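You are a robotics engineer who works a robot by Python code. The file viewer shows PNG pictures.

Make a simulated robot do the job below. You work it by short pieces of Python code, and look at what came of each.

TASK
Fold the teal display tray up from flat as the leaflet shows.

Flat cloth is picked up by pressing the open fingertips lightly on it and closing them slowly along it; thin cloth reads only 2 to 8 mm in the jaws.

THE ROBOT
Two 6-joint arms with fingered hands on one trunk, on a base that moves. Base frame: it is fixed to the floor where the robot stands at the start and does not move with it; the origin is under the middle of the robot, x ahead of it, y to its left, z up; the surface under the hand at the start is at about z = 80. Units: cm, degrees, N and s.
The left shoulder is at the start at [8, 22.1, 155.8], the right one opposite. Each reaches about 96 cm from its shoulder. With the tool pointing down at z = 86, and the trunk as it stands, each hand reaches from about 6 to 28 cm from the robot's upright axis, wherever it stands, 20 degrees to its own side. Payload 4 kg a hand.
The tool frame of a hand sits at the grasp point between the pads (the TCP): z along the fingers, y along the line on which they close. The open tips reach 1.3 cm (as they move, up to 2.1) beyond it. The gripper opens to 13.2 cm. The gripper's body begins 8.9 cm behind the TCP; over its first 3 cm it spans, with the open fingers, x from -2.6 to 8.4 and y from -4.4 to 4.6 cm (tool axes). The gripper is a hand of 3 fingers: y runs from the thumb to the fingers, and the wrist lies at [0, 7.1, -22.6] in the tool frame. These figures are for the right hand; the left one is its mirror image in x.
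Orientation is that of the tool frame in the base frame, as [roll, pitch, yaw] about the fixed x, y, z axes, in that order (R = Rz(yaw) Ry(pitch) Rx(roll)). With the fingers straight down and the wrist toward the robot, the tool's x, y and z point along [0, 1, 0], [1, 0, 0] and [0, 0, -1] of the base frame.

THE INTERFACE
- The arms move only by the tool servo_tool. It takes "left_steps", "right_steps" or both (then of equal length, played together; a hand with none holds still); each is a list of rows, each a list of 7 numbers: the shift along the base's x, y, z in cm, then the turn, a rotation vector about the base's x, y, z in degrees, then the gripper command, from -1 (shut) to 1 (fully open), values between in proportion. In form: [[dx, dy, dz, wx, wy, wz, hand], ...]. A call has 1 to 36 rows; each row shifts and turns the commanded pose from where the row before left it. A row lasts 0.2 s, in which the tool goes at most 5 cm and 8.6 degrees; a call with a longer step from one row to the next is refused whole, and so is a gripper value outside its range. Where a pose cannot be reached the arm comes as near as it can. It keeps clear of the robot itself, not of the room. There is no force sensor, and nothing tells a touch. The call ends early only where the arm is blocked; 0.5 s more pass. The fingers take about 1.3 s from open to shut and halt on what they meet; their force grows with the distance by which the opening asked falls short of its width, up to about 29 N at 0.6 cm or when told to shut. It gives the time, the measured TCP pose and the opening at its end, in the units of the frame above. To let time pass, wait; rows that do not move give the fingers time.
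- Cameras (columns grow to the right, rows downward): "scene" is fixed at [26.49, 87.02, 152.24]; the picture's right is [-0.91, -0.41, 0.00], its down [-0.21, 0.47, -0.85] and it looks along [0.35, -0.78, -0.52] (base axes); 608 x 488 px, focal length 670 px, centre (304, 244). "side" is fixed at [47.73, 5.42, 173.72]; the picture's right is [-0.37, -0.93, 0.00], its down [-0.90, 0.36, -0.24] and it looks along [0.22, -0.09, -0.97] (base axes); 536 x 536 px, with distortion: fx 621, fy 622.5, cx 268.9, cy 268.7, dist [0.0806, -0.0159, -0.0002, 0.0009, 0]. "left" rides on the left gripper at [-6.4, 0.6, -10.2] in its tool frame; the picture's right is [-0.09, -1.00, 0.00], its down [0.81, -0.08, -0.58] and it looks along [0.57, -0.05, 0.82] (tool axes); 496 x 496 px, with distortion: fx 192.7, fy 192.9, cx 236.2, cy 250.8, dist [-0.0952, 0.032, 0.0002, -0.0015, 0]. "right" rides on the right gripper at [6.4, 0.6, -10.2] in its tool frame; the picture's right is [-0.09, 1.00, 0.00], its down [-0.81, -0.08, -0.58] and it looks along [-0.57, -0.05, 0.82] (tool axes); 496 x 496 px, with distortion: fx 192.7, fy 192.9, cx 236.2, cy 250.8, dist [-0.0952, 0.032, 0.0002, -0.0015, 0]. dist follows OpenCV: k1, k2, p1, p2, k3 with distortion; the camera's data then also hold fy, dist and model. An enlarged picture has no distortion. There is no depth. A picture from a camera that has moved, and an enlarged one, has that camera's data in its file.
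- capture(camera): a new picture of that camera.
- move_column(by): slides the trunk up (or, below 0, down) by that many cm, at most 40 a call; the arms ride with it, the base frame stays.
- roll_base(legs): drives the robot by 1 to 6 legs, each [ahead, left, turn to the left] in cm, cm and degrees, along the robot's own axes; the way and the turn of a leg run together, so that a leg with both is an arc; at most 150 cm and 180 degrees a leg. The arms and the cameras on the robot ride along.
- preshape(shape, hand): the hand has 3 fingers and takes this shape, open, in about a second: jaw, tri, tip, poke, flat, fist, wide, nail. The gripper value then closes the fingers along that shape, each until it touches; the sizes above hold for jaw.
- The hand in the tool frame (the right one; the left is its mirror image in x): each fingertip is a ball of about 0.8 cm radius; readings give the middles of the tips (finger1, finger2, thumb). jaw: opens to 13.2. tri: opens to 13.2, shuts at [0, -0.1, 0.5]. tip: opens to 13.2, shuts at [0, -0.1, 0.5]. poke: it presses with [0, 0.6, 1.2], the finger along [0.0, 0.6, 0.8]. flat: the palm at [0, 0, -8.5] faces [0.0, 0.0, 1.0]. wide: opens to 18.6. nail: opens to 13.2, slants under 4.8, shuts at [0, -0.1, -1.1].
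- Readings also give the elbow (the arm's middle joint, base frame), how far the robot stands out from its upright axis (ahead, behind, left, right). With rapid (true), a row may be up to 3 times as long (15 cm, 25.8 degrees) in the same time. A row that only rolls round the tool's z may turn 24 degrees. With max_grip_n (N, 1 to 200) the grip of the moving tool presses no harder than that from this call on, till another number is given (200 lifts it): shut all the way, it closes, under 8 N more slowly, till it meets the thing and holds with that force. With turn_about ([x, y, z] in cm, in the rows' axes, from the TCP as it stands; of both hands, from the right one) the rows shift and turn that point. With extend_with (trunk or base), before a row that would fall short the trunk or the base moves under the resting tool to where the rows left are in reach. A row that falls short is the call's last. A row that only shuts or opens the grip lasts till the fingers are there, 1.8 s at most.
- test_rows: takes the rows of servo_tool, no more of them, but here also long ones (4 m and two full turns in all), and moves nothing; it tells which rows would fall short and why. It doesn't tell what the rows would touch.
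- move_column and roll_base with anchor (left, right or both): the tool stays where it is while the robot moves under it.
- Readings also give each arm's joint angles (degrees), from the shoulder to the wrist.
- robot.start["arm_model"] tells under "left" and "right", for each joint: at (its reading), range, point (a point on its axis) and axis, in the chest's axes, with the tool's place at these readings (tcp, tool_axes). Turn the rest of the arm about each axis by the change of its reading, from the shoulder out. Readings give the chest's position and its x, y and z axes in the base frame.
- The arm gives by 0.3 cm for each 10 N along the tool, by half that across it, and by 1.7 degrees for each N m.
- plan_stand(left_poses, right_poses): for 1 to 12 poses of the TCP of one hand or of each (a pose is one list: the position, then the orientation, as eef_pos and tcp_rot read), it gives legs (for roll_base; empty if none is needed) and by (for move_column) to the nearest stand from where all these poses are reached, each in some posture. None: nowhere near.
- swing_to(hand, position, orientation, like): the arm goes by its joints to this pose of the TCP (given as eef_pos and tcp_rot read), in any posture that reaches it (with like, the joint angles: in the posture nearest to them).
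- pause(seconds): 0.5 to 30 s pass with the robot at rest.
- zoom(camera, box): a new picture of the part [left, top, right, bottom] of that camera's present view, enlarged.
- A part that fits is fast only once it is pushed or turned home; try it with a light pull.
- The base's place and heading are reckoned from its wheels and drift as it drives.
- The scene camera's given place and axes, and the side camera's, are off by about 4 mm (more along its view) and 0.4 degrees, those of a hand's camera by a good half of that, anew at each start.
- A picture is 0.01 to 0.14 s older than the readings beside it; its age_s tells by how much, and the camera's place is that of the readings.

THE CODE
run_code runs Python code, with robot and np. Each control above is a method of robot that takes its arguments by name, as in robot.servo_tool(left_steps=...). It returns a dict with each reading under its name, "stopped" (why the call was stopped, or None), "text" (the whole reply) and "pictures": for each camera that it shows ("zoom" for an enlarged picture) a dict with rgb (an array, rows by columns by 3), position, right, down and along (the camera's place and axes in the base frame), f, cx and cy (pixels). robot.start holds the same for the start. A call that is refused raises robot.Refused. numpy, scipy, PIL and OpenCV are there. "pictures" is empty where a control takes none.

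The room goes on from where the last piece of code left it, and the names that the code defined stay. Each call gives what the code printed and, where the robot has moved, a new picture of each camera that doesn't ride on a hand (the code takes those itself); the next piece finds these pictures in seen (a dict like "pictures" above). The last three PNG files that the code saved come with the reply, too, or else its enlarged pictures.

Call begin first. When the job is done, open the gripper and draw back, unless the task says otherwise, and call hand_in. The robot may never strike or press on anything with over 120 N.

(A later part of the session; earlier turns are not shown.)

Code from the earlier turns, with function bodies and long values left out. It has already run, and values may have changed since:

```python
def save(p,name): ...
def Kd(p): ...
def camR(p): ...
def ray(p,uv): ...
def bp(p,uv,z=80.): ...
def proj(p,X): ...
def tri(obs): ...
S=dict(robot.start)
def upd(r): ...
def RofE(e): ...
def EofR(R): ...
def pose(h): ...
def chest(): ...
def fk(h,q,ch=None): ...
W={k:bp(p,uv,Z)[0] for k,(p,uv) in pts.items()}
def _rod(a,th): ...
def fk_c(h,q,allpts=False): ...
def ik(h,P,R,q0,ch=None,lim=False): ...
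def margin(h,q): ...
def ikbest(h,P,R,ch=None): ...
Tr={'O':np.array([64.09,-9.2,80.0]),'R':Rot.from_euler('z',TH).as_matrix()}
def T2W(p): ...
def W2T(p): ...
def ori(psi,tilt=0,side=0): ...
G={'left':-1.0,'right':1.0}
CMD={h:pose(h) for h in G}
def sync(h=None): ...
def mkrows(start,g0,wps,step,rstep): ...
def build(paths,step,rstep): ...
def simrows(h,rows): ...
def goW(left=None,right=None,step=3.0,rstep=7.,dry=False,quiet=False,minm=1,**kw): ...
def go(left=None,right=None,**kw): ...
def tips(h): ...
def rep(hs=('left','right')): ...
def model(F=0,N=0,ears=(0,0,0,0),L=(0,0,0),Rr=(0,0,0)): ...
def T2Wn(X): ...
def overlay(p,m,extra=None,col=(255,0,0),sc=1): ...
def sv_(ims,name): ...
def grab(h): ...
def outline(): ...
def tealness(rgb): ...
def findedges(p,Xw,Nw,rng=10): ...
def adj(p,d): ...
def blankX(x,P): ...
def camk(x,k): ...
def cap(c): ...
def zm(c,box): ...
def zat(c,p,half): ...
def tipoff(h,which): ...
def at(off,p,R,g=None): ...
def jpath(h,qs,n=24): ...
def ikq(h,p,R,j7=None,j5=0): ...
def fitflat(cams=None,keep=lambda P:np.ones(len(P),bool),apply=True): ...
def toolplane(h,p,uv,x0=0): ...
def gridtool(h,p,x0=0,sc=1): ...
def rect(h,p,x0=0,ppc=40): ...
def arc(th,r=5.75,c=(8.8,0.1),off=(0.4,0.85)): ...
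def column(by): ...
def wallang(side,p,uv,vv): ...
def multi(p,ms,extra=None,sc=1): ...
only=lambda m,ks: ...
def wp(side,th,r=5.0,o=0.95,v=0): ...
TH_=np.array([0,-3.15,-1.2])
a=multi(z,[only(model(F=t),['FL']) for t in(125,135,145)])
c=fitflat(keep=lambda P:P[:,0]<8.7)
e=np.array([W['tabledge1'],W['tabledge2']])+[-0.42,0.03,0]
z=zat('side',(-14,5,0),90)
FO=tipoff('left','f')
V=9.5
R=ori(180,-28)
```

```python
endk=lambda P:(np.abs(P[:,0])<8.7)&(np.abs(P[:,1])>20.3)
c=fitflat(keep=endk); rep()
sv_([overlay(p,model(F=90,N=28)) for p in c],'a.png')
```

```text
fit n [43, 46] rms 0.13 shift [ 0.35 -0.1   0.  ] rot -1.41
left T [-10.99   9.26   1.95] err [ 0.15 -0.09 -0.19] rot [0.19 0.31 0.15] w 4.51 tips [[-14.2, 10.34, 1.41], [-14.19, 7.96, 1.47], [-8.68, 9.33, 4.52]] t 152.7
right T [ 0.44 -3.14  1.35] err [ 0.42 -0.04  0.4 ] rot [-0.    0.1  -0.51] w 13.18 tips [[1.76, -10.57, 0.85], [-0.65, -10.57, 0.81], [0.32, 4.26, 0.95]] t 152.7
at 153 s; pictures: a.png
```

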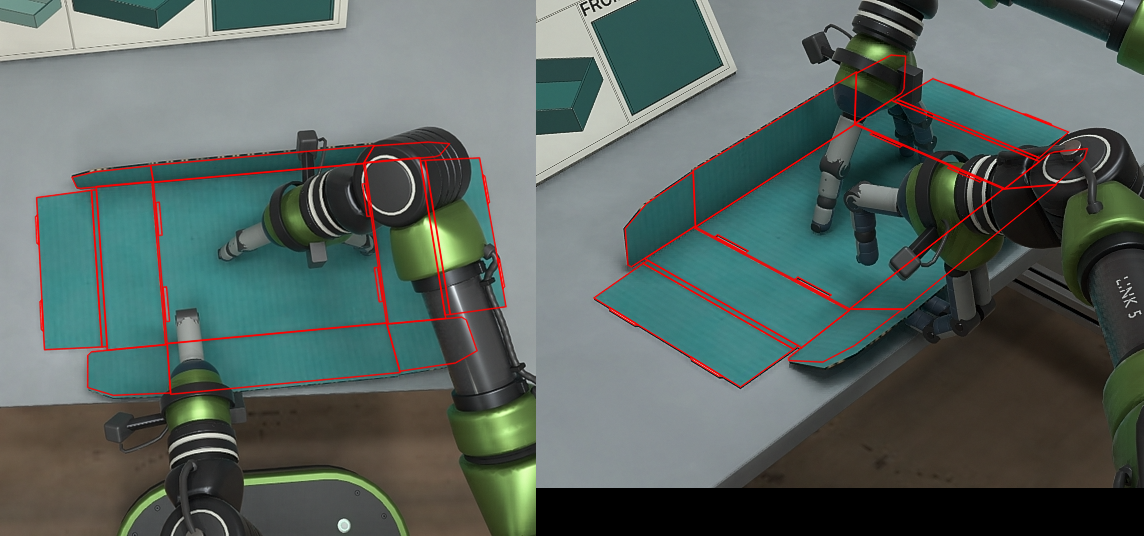

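```python
go(right=[(W2T(CMD['right'][0])+[0,0,-0.2],None)],step=0.5)
V=9
go(left=[at(FO,wp(-1,t,v=V),ori(180,np.interp(t,[30,100],[-28,-5]))) for t in (30,40,50,60,70,80,90,100,110,120,128)],step=1)
fitflat(keep=endk)
z=zat('scene',(-7,14,3),55); a=multi(z,[only(model(N=t),['NL']) for t in(120,130,140)])
go(left=[at(FO,wp(-1,t,v=V),ori(180,-5)) for t in (120,110,95,85,70)],step=1)
z=zat('scene',(-7,14,3),55); sv_([a,multi(z,[only(model(N=t),['NL']) for t in(80,90,100)])],'b.png')
```

```text
right T [ 0.44 -3.13  1.3 ] err [ 0.41 -0.02  0.55] rot [ 0.1   0.   -0.51] w 13.12 tips [[1.76, -10.55, 0.79], [-0.65, -10.55, 0.74], [0.31, 4.28, 0.91]] t 153.2
left T [-3.29  9.01  3.74] err [ 0.13 -0.01 -0.12] rot [0.2  0.   0.06] w 4.62 tips [[-6.51, 10.13, 4.61], [-6.56, 7.85, 4.63], [-0.16, 9.02, 5.22]] t 155.9
fit n [43, 38] rms 0.11 shift [0.01 0.01 0.  ] rot -0.02
left T [-8.07  8.89  3.44] err [ 0.28 -0.13 -0.27] rot [ 0.2  -0.1   0.28] w 4.52 tips [[-11.23, 10.04, 4.23], [-11.29, 7.76, 4.17], [-4.94, 8.92, 4.92]] t 157.9
at 158 s; pictures: scene, side, b.png
```

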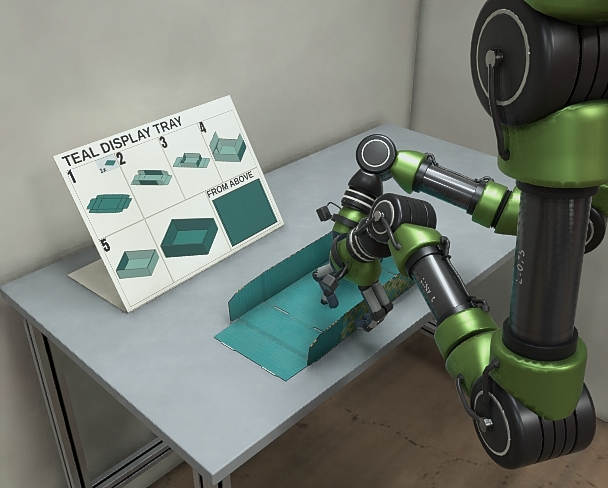

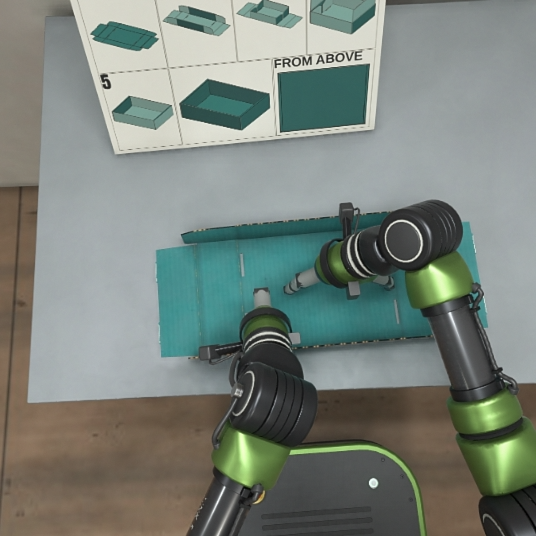

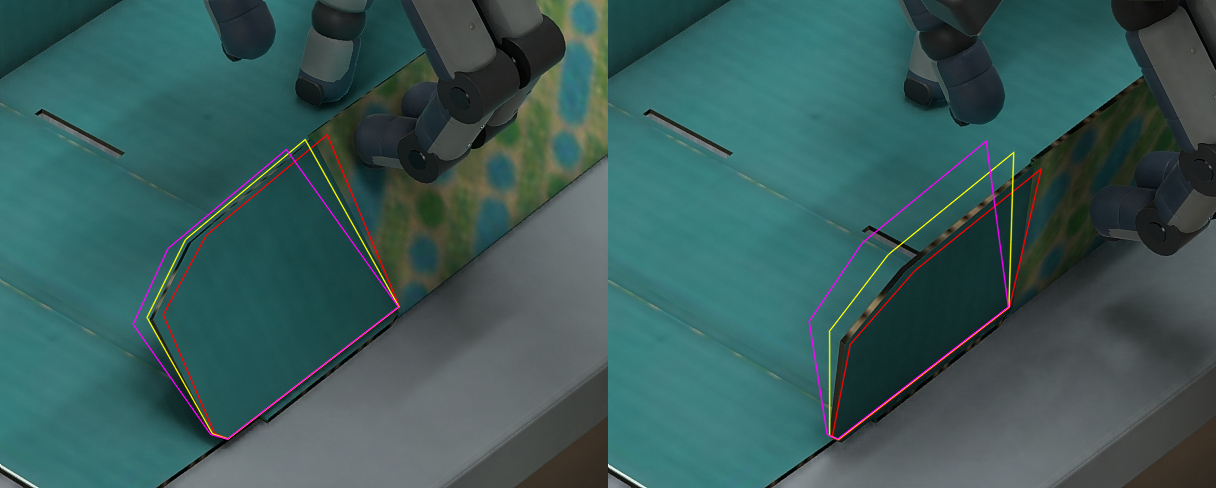

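```python
go(left=[at(FO,wp(-1,t,v=V),ori(180,-5)) for t in (85,100,110,120,128,134)],step=1)
go(left=[at(FO,wp(-1,t,v=V),ori(180,-5)) for t in (122,110,95,85,72)],step=1)
go(left=[at(FO,[-11.3,9,10],ori(180,-5)),([-2,22,10],ori(195))])
sv_([overlay(zat('scene',(-7,14,3),55),model(F=90,N=90)),overlay(cap('left'),model(F=90,N=90),sc=1.5)],'a.png')
sv_([zat('side',(0,-3,3),130),overlay(zat('side',(0,-3,3),130),model(F=90,N=90))],'b.png')
```

```text
left T [-2.94  8.88  3.46] err [ 0.02 -0.14 -0.13] rot [0.2  0.3  0.08] w 4.68 tips [[-6.21, 10.04, 4.35], [-6.29, 7.72, 4.25], [0.2, 8.9, 4.92]] t 160.1
left T [-8.06  9.02  3.66] err [ 0.14  0.   -0.14] rot [0.4  0.1  0.18] w 4.55 tips [[-11.21, 10.28, 4.53], [-11.25, 7.8, 4.44], [-4.93, 9.04, 5.13]] t 162.5
left T [-1.84 22.    9.79] err [ 0.16 -0.   -0.21] rot [-0.2   0.36 -0.22] w 4.56 tips [[-5.11, 22.45, 10.94], [-4.53, 20.04, 10.87], [1.31, 22.85, 10.96]] t 164.4
at 164 s; pictures: scene, side, a.png, b.png
```

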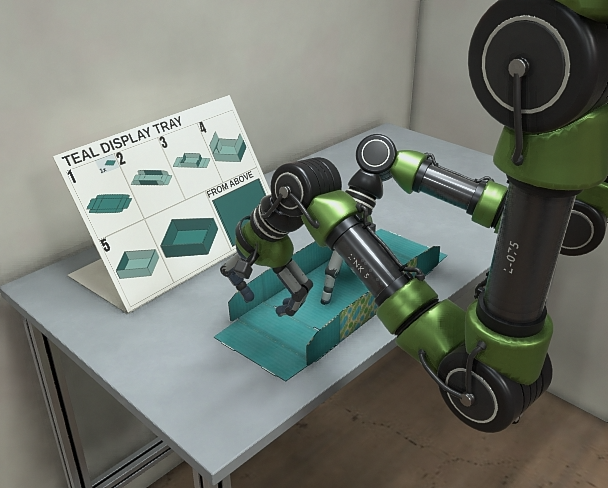

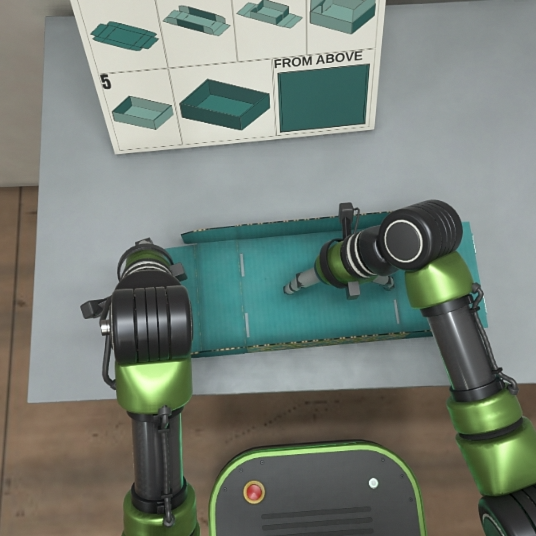

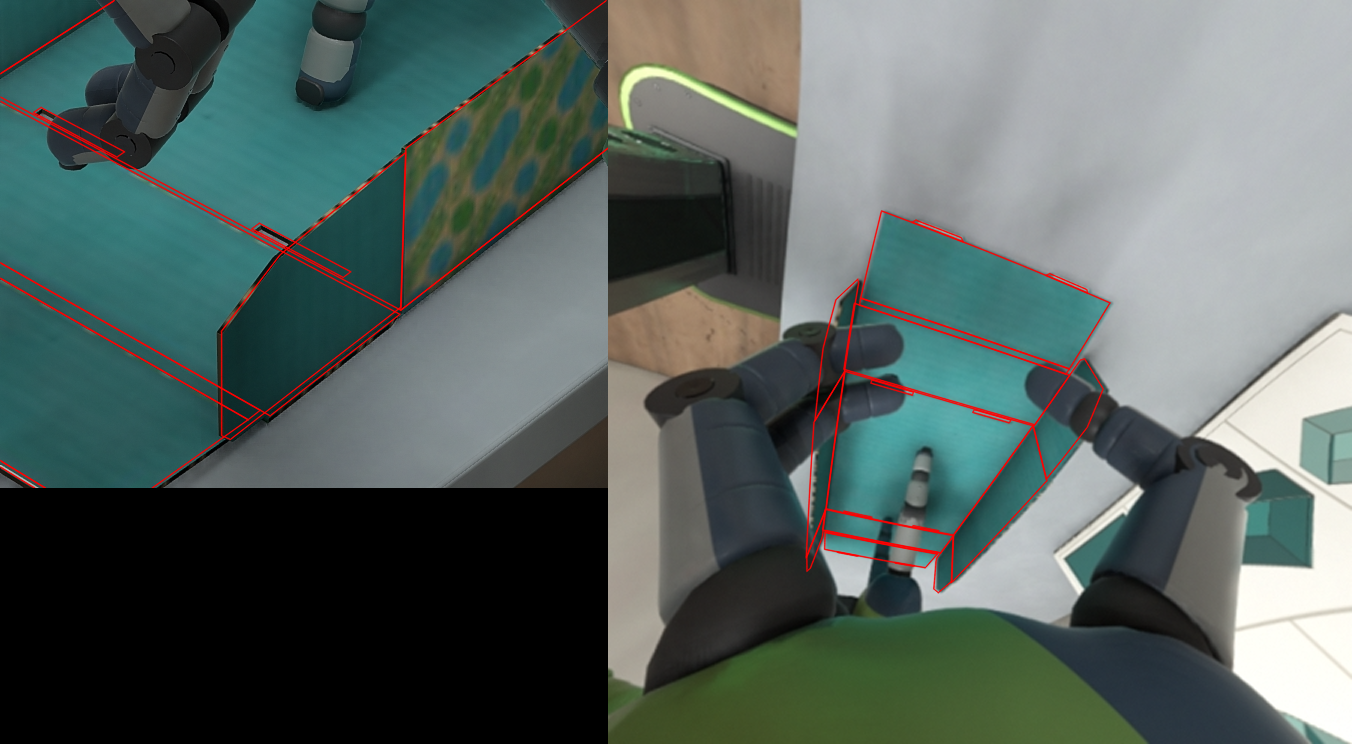

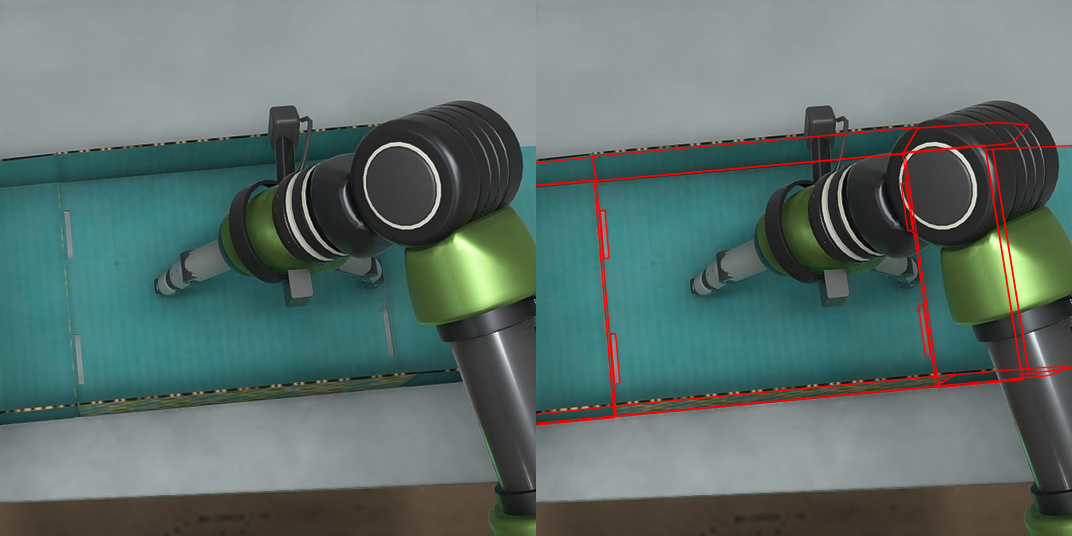

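```python
qa,e,m=ikq('left',[-4,30,15],ori(215)); print(qa,m)
q1,e,m=ikq('left',[0,30,12],ori(120),120,35); print(q1,e,m)
qb=qa.copy(); qb[6]=120
w=jpath('left',[qa,qb,q1],12)
for P,R in w[::2]: print(W2T(P),(Tr['R'].T@R)[:,2])
```

```text
[   6.4    -2.47    0.    131.16  -18.64  -92.6  -157.27] 14.733840479692503
[  20.37    7.06    0.    114.24   41.33 -107.3   118.58] 0.0006249624287686505 7.698059572651431
[-2.05 22.71 10.44] [-0. -0. -1.]
[-2.22 24.13 11.31] [-0.  0. -1.]
[-2.46 25.52 12.18] [-0.  0. -1.]
[-2.76 26.89 13.03] [-0.  0. -1.]
[-3.14 28.22 13.88] [-0.  0. -1.]
[-3.58 29.52 14.71] [-0.  0. -1.]
[-1.32 27.56 15.59] [ 0.18 -0.18 -0.97]
[ 4.74 25.78 18.9 ] [ 0.61 -0.31 -0.73]
[ 9.03 29.15 23.48] [ 0.91 -0.07 -0.41]
[ 8.92 35.61 26.51] [ 0.9   0.39 -0.19]
[ 4.47 41.17 26.13] [ 0.59  0.78 -0.22]
[-1.58 42.4  22.56] [ 0.16  0.87 -0.47]
[-3.37 40.24 18.77] [-0.01  0.72 -0.69]
[-2.27 38.49 16.23] [ 0.    0.61 -0.79]
[-1.39 36.59 14.26] [ 0.01  0.49 -0.87]
[-0.73 34.64 12.89] [ 0.01  0.35 -0.93]
[-0.24 32.73 12.14] [ 0.01  0.21 -0.98]
[ 0.07 30.96 11.98] [ 0.    0.07 -1.  ]
at 164 s; pictures: none, as the robot has not moved
```

```python
goW(left=w,rstep=8,step=4); print(S['left_joint angles'])
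upd(robot.preshape(shape='jaw',hand='left')); G['left']=1.0
go(left=[([2,28,9],ori(105),1)]*3)
THo=tipoff('left','th'); print(THo)
def ep(su,sv,ph,r=6.3,o=1.0,z=3.0):
    t=np.radians(ph); return np.array([su*(8.9-r*np.sin(t)+o*np.cos(t)),sv*(11.68+r*np.cos(t)+o*np.sin(t)),z])
for su in(1,-1):
  for psi in (90,100):
    go(left=[at(THo,ep(su,1,-12,z=9),ori(psi))]+[at(THo,ep(su,1,t),ori(psi)) for t in range(-12,140,10)],dry=True)
```

```text
left T [ 0.37 30.13 11.9 ] err [ 0.2  -0.03 -0.23] rot [ 0.42 -0.33 -0.02] w 4.56 tips [[-0.07, 33.41, 13.05], [-2.24, 32.21, 12.96], [2.0, 27.31, 13.09]] t 177.5
[20.2, 6.8, 0.0, 114.6, 40.9, -107.1, 118.2]
left T [ 2.32 28.02  8.79] err [ 0.32  0.02 -0.21] rot [ 0.15 -0.17  0.18] w 13.19 tips [[1.53, 35.51, 8.34], [-0.84, 34.81, 8.32], [4.26, 20.8, 8.39]] t 180.0
[ 0.02 -7.48  0.38]
left rows 21 margin 4.2 [  10.99   24.97    0.     84.     42.57 -110.79   95.28]
left rows 20 margin 6.4 [  14.9    13.42    0.    100.68   42.62 -108.61  105.79]
left rows 22 margin -7.0 [  18.09   -7.1     0.    125.41   46.36 -122.     97.37]
left rows 22 margin -1.2 [  19.15  -10.96    0.    129.01   45.07 -116.17  103.45]
at 180 s; pictures: scene, side
```

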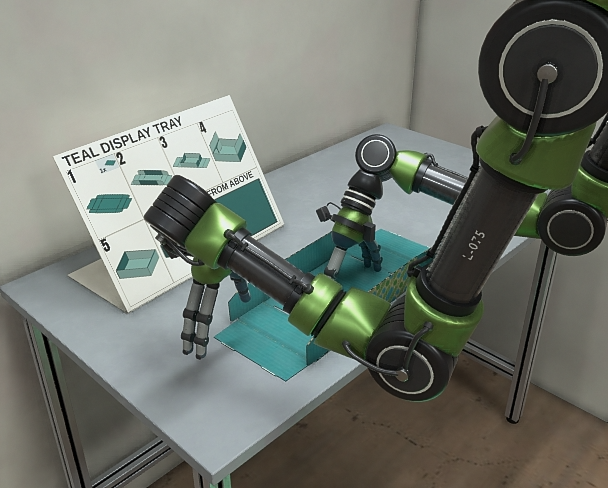

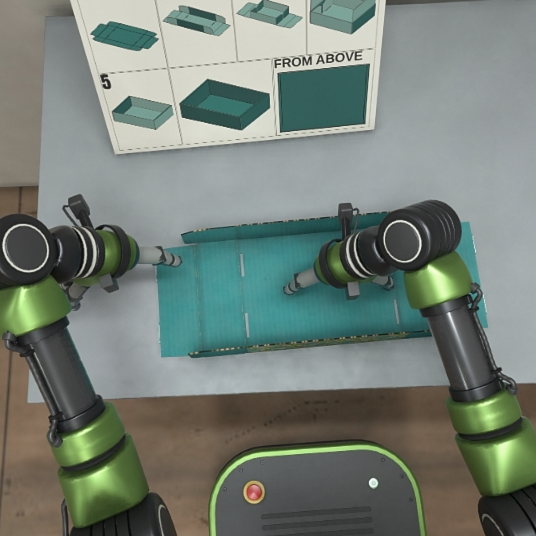

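```python
go(right=[([0.3,-3.2,3],None)])
column(12)
go(left=[([2,28,9],ori(100))],right=[([0,-3.8,3],ori(-90),0.7)])
go(right=[([0,-3.8,2],None,0.7)]*3); go(right=[([0,-3.8,1.0],None)],step=0.5)
fitflat(keep=endk)
R=ori(95)
for su in(1,-1): go(left=[at(THo,ep(su,1,-12,z=9),R)]+[at(THo,ep(su,1,t),R) for t in range(-12,140,10)],dry=True)
go(left=[at(THo,ep(1,1,-12,z=9),R),at(THo,ep(1,1,-12),R)])
go(left=[at(THo,ep(1,1,t),R) for t in (0,10,20,30,40,50,60)],step=1.2)
sv_([overlay(zat('side',(3,10,3),70),model(90,90,(60,0,0,0))),overlay(cap('left'),model(90,90,(60,0,0,0)),sc=1.5)],'a.png')
```

```text
right T [ 0.31 -3.1   2.91] err [ 0.01  0.1  -0.09] rot [-0.11  0.4  -0.11] w 13.07 tips [[1.6, -10.36, 2.35], [-0.75, -10.46, 2.33], [0.13, 4.36, 2.45]] t 180.7
chest [17.03, 5.9, 148.82]
left T [ 2.19 27.85 20.79] err [ 0.19 -0.15 -0.21] rot [ 0.15 -0.17  0.18] w 13.19 tips [[1.39, 35.33, 20.34], [-0.98, 34.64, 20.32], [4.13, 20.63, 20.39]] t 182.8
right T [ 0.44 -3.1  14.87] err [ 0.14  0.1  -0.13] rot [-0.01  0.5  -0.11] w 13.16 tips [[1.77, -10.5, 14.29], [-0.63, -10.59, 14.21], [0.25, 4.45, 14.52]] t 182.8
left T [ 2.15 27.82  8.85] err [ 0.15 -0.18 -0.15] rot [-0.06 -0.21 -0.12] w 13.19 tips [[2.05, 35.34, 8.38], [-0.37, 34.87, 8.36], [3.42, 20.44, 8.48]] t 184.5
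right T [ 0.09 -3.69  2.87] err [ 0.09  0.11 -0.13] rot [0.1  0.5  0.28] w 11.24 tips [[1.33, -10.15, 2.39], [-1.05, -10.1, 2.38], [0.08, 2.84, 2.45]] t 184.5
right T [ 0.16 -3.7   1.83] err [ 0.16  0.1  -0.17] rot [ 0.1   0.6  -0.12] w 11.24 tips [[1.35, -10.17, 1.35], [-1.03, -10.1, 1.34], [0.19, 2.83, 1.41]] t 185.1
right T [ 0.15 -3.63  1.44] err [0.15 0.17 0.44] rot [-0.2   0.4  -0.32] w 11.18 tips [[1.31, -10.14, 0.96], [-1.12, -10.16, 1.01], [0.2, 2.9, 0.98]] t 186.1
fit n [25, 29] rms 0.1 shift [-0.01 -0.01  0.  ] rot -0.04
left rows 21 margin 18.0 [ 15.35  11.22   0.    83.19  40.06 -97.02  88.73]
left rows 22 margin 11.2 [  18.7   -12.6     0.    109.86   40.14 -103.77   85.07]
left T [10.82 25.18  3.28] err [ 0.27  0.09 -0.1 ] rot [0.   0.   0.12] w 13.19 tips [[11.35, 32.68, 2.82], [8.89, 32.41, 2.81], [11.47, 17.72, 2.9]] t 187.9
left T [ 3.39 23.1   3.12] err [ 0.08 -0.05 -0.26] rot [ 0.01 -0.1   0.12] w 13.19 tips [[3.91, 30.6, 2.66], [1.46, 30.33, 2.64], [4.04, 15.65, 2.74]] t 190.1
at 190 s; pictures: scene, side, a.png
```

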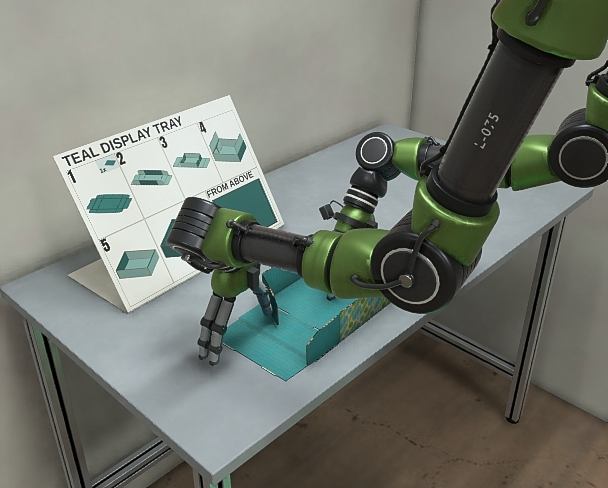

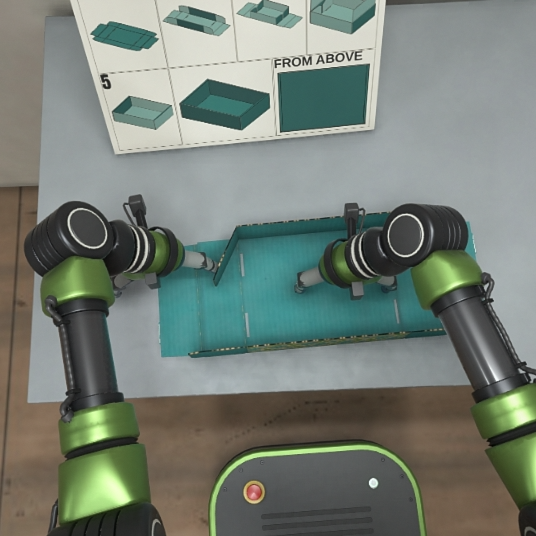

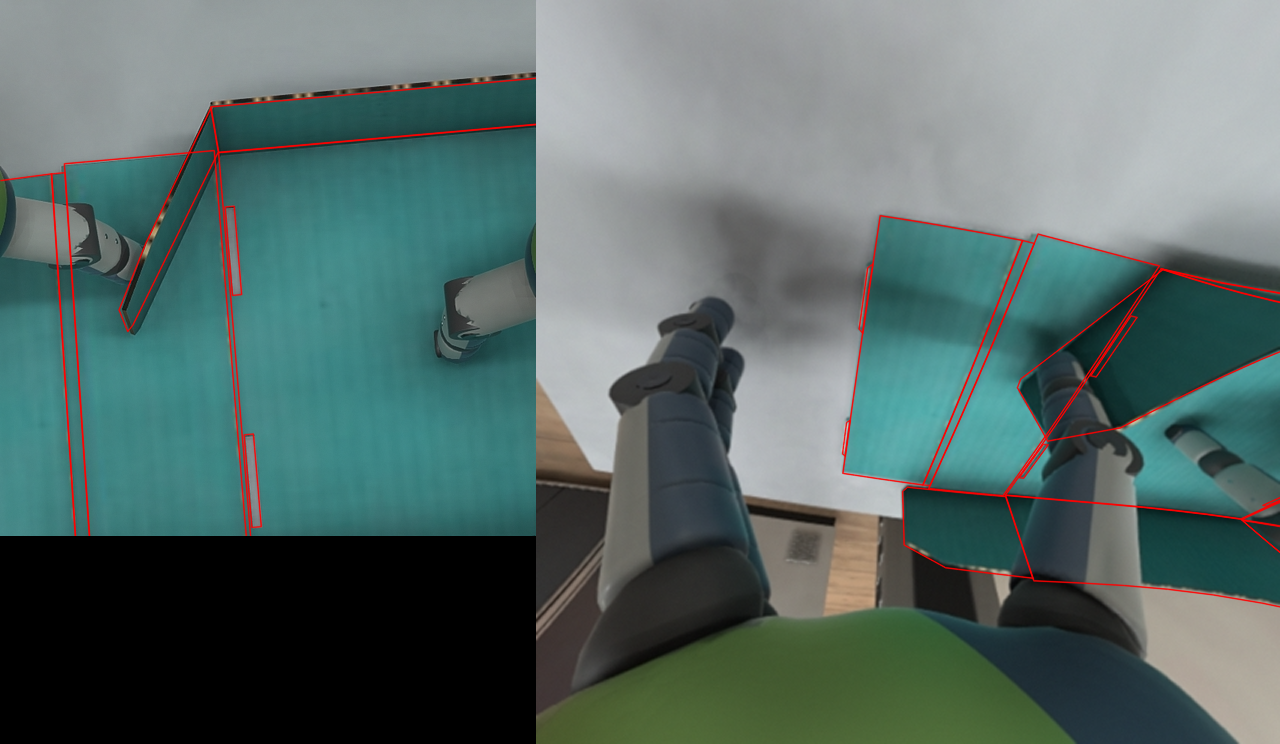

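```python
go(left=[at(THo,ep(1,1,t),R) for t in (70,80,90,100,110,120,127,132)],step=1.2)
a=overlay(zat('side',(3,10,3),55),model(90,90,(132,0,0,0)))
go(left=[at(THo,ep(1,1,t),R) for t in (120,105,90,80,68)],step=1.2)
z=zat('side',(3,10,3),55)
sv_([a,overlay(z,model(90,90,(90,0,0,0))),z],'a.png')
```

```text
left T [ 3.09 15.59  3.21] err [ 0.17 -0.07 -0.17] rot [ 0.01 -0.1   0.12] w 13.2 tips [[3.61, 23.09, 2.75], [1.16, 22.82, 2.73], [3.82, 8.02, 2.84]] t 192.3
left T [ 2.95 22.45  3.19] err [ 0.15  0.03 -0.19] rot [-0.09 -0.11  0.12] w 13.16 tips [[3.48, 29.95, 2.72], [1.02, 29.68, 2.7], [3.62, 14.96, 2.73]] t 194.5
at 195 s; pictures: scene, side, a.png
```

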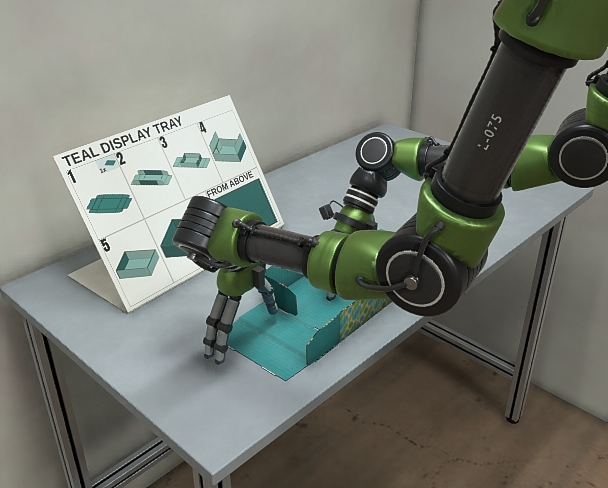

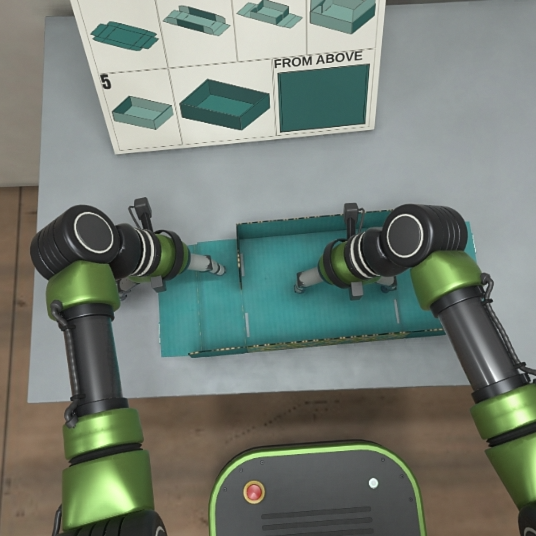

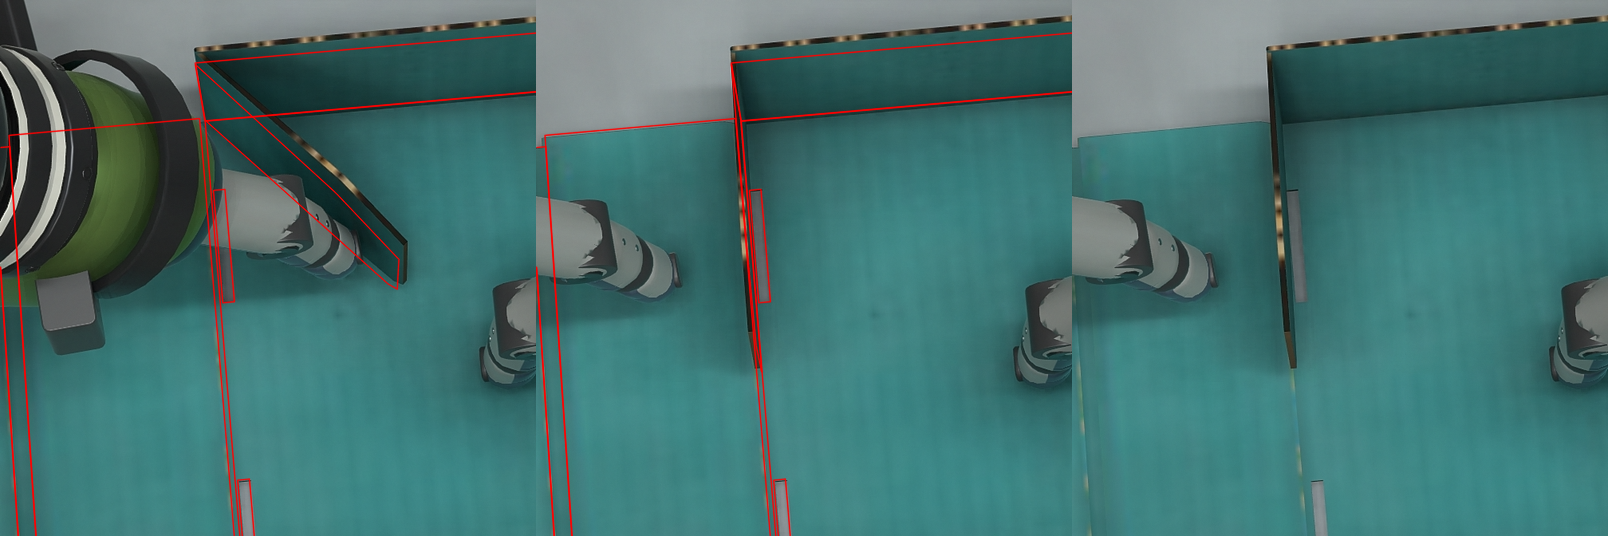

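```python
go(left=[at(THo,ep(1,1,68,z=8.5),R),at(THo,ep(-1,1,-14,z=8.5),R),at(THo,ep(-1,1,-14),R)])
go(left=[at(THo,ep(-1,1,t),R) for t in (0,10,20,30,40,50,60,70,80,90,100,110,120,127,133)],step=1.2)
a=overlay(zat('side',(-2,10,3),65),model(90,90,(90,0,132,0)))
go(left=[at(THo,ep(-1,1,t),R) for t in (120,105,90,80,68)],step=1.2)
z=zat('side',(0,10,3),75)
sv_([a,overlay(z,model(90,90,(90,0,90,0))),z],'a.png')
```

```text
left T [-11.81  25.06   3.17] err [ 0.22  0.06 -0.21] rot [-0.09 -0.11  0.12] w 13.16 tips [[-11.28, 32.57, 2.7], [-13.74, 32.3, 2.68], [-11.14, 17.57, 2.71]] t 197.1
left T [-3.94 15.56  3.17] err [ 0.3  -0.01 -0.21] rot [ 0.01 -0.1   0.12] w 13.22 tips [[-3.42, 23.07, 2.71], [-5.87, 22.79, 2.69], [-3.28, 8.07, 2.7]] t 200.9
left T [-3.82 22.3   3.15] err [ 0.25 -0.12 -0.23] rot [ 0.01 -0.1   0.12] w 13.22 tips [[-3.3, 29.8, 2.69], [-5.75, 29.53, 2.67], [-3.2, 14.76, 2.66]] t 203.3
at 203 s; pictures: scene, side, a.png
```

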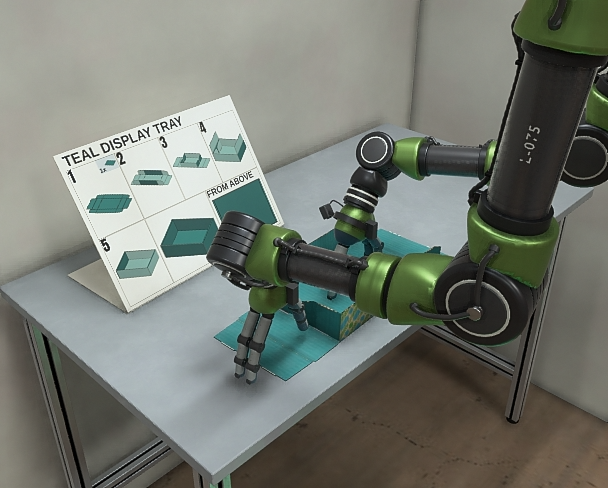

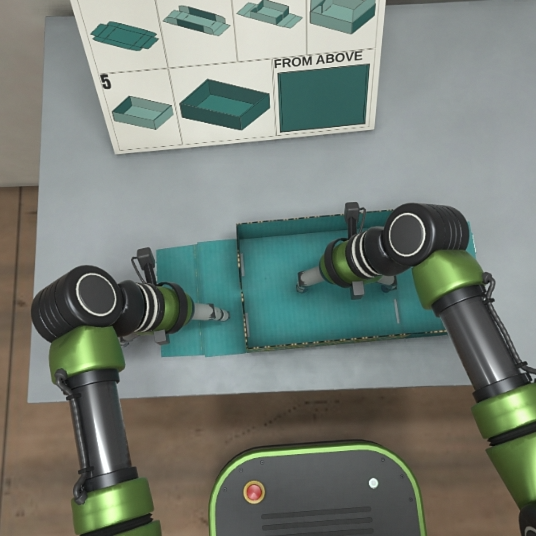

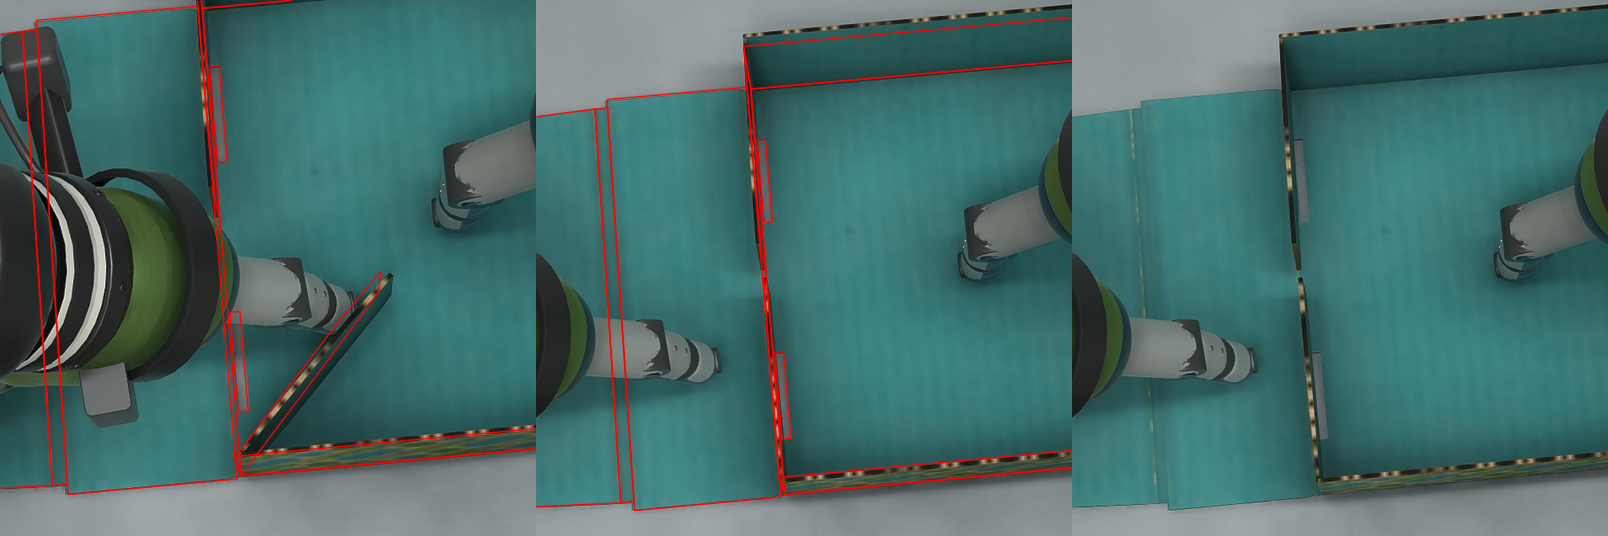

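```python
go(left=[at(THo,ep(-1,1,68,z=9.5),R)],right=[([0,-3.8,10],None)])
go(left=[([0,15,10],ori(90),0.5)],right=[([4,-26,10],ori(-95),1.0)])
go(left=[([0,2.8,10],ori(90),0.5),([0,2.8,2.2],None)]); go(left=[([0,2.8,1.1],None)],step=0.5)
fitflat(keep=endk)
R=ori(-95); THr=tipoff('right','th'); print(THr)
go(right=[at(THr,ep(1,-1,-14,z=9),R),at(THr,ep(1,-1,-14),R)])
go(right=[at(THr,ep(1,-1,t),R) for t in (0,10,20,30,40,50,60,70,80,90,100,110,120,127,132)],step=1.2)
a=overlay(zat('side',(2,-10,3),65),model(90,90,(90,132,90,0)))
go(right=[at(THr,ep(1,-1,t),R) for t in (120,105,90,80,68)],step=1.2)
z=zat('side',(0,-10,3),75)
sv_([a,overlay(z,model(90,90,(90,90,90,0))),z],'a.png')
```

```text
left T [-3.98 22.32  9.66] err [ 0.08 -0.1  -0.22] rot [ 0.01 -0.1   0.12] w 13.22 tips [[-3.46, 29.83, 9.2], [-5.92, 29.56, 9.18], [-3.37, 14.79, 9.17]] t 204.7
right T [ 0.02 -3.82  9.97] err [ 0.02 -0.02 -0.03] rot [ 0.2   0.6  -0.12] w 11.27 tips [[1.19, -10.23, 9.45], [-1.17, -10.2, 9.48], [-0.04, 2.73, 9.61]] t 204.7
left T [ 0.31 15.    9.88] err [ 0.31 -0.   -0.12] rot [-0.2  -0.    0.22] w 9.97 tips [[1.45, 20.63, 9.37], [-0.86, 20.78, 9.33], [0.4, 9.09, 9.51]] t 207.5
right T [  4.03 -26.13   9.96] err [ 0.03 -0.13 -0.04] rot [ 0.03  0.3  -0.08] w 13.19 tips [[4.59, -33.61, 9.48], [2.18, -33.33, 9.46], [4.65, -18.65, 9.6]] t 207.5
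left T [0.26 2.74 1.98] err [ 0.26 -0.06 -0.22] rot [-0.1  -0.    0.22] w 9.97 tips [[1.39, 8.38, 1.48], [-0.92, 8.53, 1.44], [0.34, -3.17, 1.6]] t 209.6
left T [0.32 2.61 1.5 ] err [ 0.32 -0.19  0.4 ] rot [ 0.2  -0.2   0.22] w 9.93 tips [[1.51, 8.44, 1.05], [-0.86, 8.4, 0.98], [0.4, -3.3, 1.09]] t 210.7
fit n [50, 30] rms 0.18 shift [ 0.05 -0.01  0.  ] rot 0.09
[-0.05 -7.5   0.36]
right T [ 10.85 -25.06   3.29] err [ 0.06 -0.04 -0.07] rot [ 0.23  0.38 -0.17] w 13.19 tips [[11.39, -32.54, 2.78], [8.98, -32.26, 2.77], [11.47, -17.59, 2.95]] t 212.2
right T [  3.   -15.69   3.21] err [ 0.05 -0.01 -0.15] rot [ 0.13  0.39 -0.07] w 13.19 tips [[3.56, -23.17, 2.72], [1.14, -22.9, 2.7], [3.66, -8.16, 2.84]] t 215.9
right T [  2.84 -22.34   3.34] err [ 0.01  0.1  -0.02] rot [ 0.23  0.38 -0.17] w 13.09 tips [[3.39, -29.82, 2.83], [0.97, -29.54, 2.82], [3.54, -14.92, 2.89]] t 218.3
at 218 s; pictures: scene, side, a.png
```

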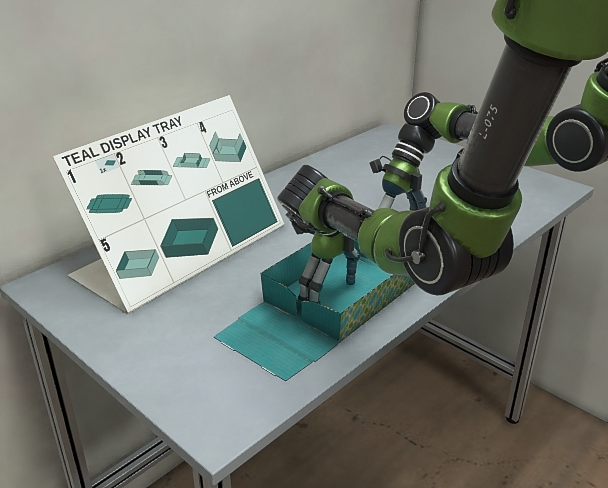

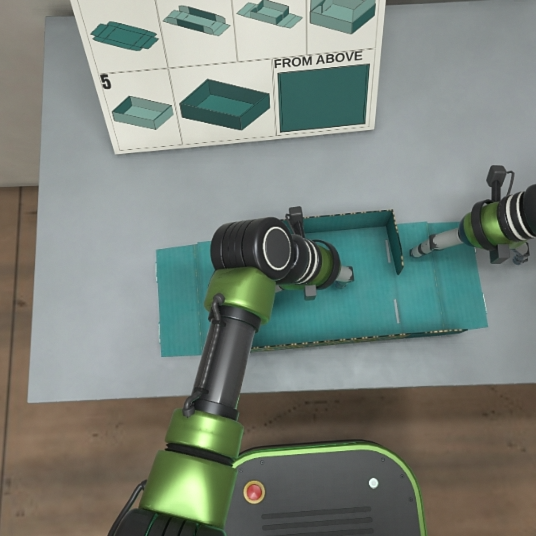

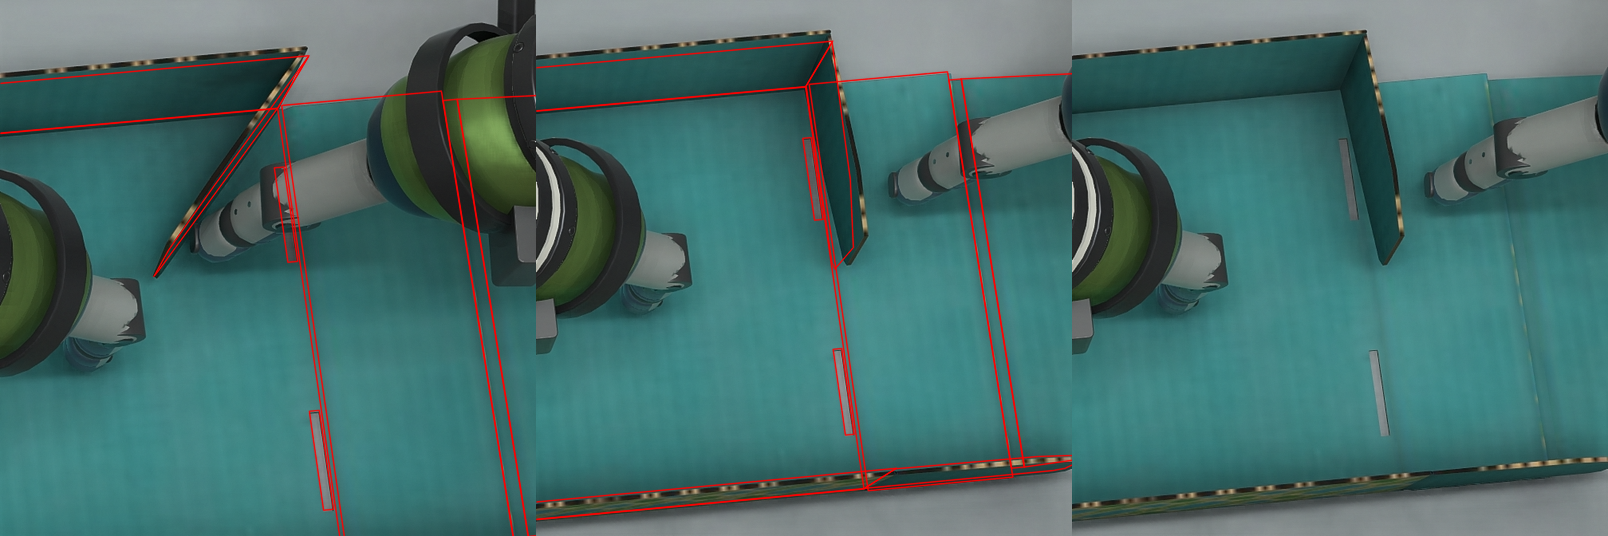

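```python
go(right=[at(THr,ep(1,-1,t),R) for t in (85,100,115,128,137)],step=1.2,quiet=True)
go(right=[at(THr,ep(1,-1,t),R) for t in (125,105,90,80,68)],step=1.2,quiet=True)
go(right=[at(THr,ep(1,-1,68,z=8.5),R),at(THr,ep(-1,-1,-14,z=8.5),R),at(THr,ep(-1,-1,-14),R)])
go(right=[at(THr,ep(-1,-1,t),R) for t in (0,10,20,30,40,50,60,70,80,90,100,110,120,128,135)],step=1.2)
go(right=[at(THr,ep(-1,-1,t),R) for t in (120,105,90,80,68)],step=1.2)
z=zat('side',(0,-10,3),75)
sv_([overlay(z,model(90,90,(90,90,90,90))),z,overlay(cap('right'),model(90,90,(90,90,90,90)),sc=1.2)],'a.png')
```

```text
right T [-11.98 -25.11   3.28] err [ 0.02 -0.09 -0.08] rot [ 0.23  0.38 -0.27] w 13.09 tips [[-11.45, -32.59, 2.77], [-13.86, -32.31, 2.76], [-11.27, -17.69, 2.83]] t 225.2
right T [ -4.29 -15.42   3.36] err [ 0.05 -0.01 -0.  ] rot [ 0.13  0.29 -0.17] w 13.05 tips [[-3.75, -22.9, 2.87], [-6.16, -22.62, 2.85], [-3.59, -7.99, 2.9]] t 228.9
right T [ -3.87 -22.36   3.36] err [ 0.16  0.08 -0.  ] rot [ 0.22  0.18 -0.17] w 13.05 tips [[-3.33, -29.84, 2.86], [-5.74, -29.56, 2.84], [-3.17, -14.93, 2.91]] t 231.0
at 231 s; pictures: scene, side, a.png
```

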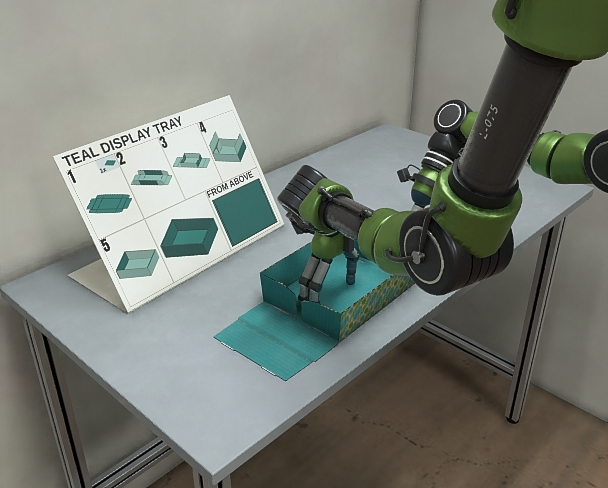

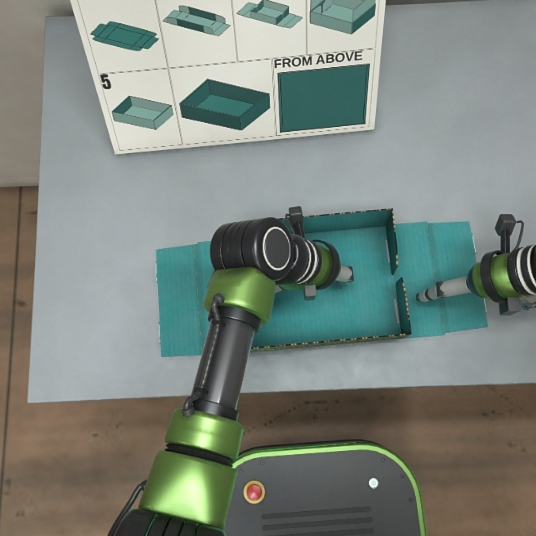

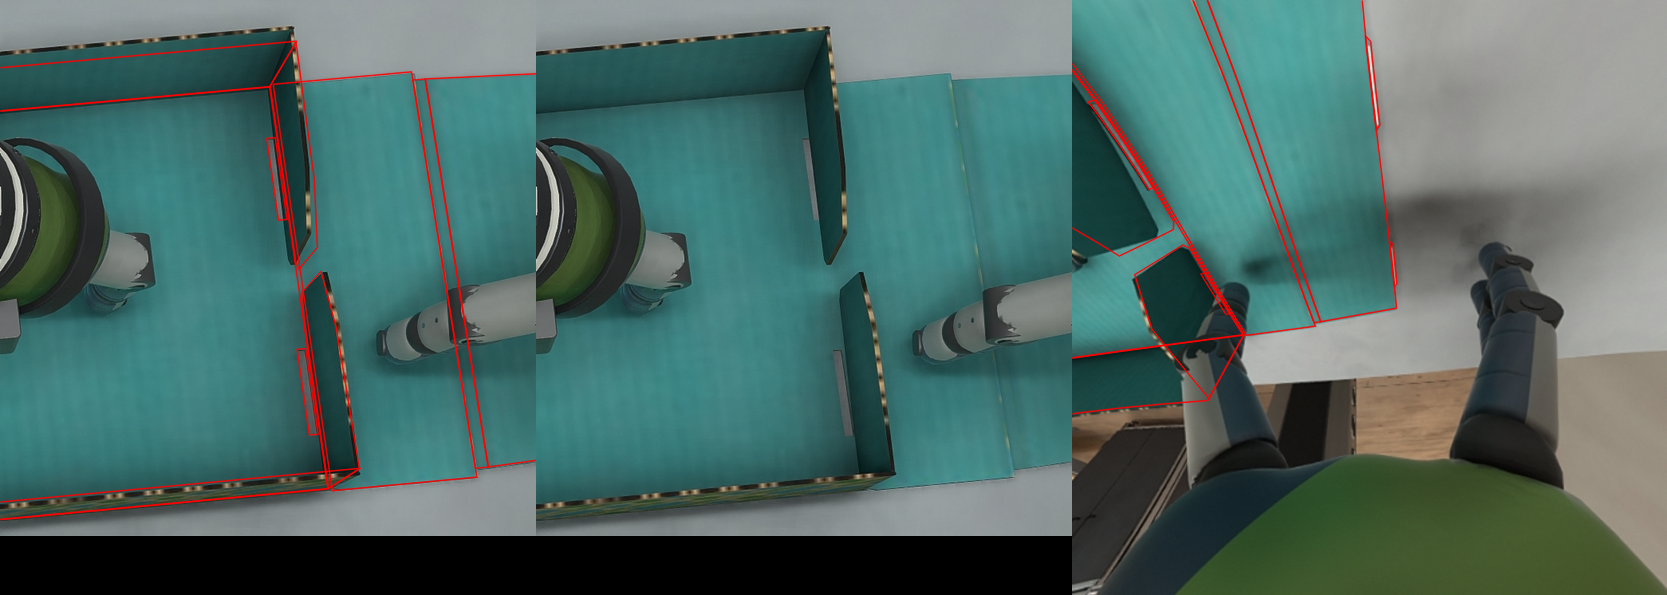

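```python
R=ori(-90)
go(right=[at(THr,[-3.3,-15,9],R),at(THr,[11.5,-9,9],R),at(THr,[11.5,-9,4.8],R)])
go(right=[at(THr,[9.7,-9,4.8],R)],step=0.4)
a=overlay(zat('side',(5,-8,3),60),model(90,90,(90,90,90,90)))
go(right=[at(THr,[11.5,-9,4.8],R)],step=0.4)
sv_([a,overlay(zat('side',(5,-8,3),60),model(90,90,(90,90,90,90))),overlay(zat('scene',(3,11,3),50),model(90,90,(90,90,90,90)))],'a.png')
```

```text
right T [ 11.61 -16.5    5.09] err [ 0.06 -0.   -0.07] rot [ 0.2   0.2  -0.27] w 13.05 tips [[12.8, -23.91, 4.59], [10.37, -23.83, 4.57], [11.68, -9.04, 4.64]] t 233.9
right T [  9.87 -16.46   5.09] err [ 0.12  0.04 -0.07] rot [ 0.3   0.2  -0.37] w 13.13 tips [[11.04, -23.87, 4.57], [8.61, -23.79, 4.55], [9.95, -9.0, 4.66]] t 235.5
right T [ 11.61 -16.34   5.19] err [0.06 0.16 0.03] rot [ 0.2   0.2  -0.17] w 13.18 tips [[12.8, -23.74, 4.69], [10.37, -23.67, 4.67], [11.66, -8.88, 4.74]] t 237.1
at 237 s; pictures: scene, side, a.png
```

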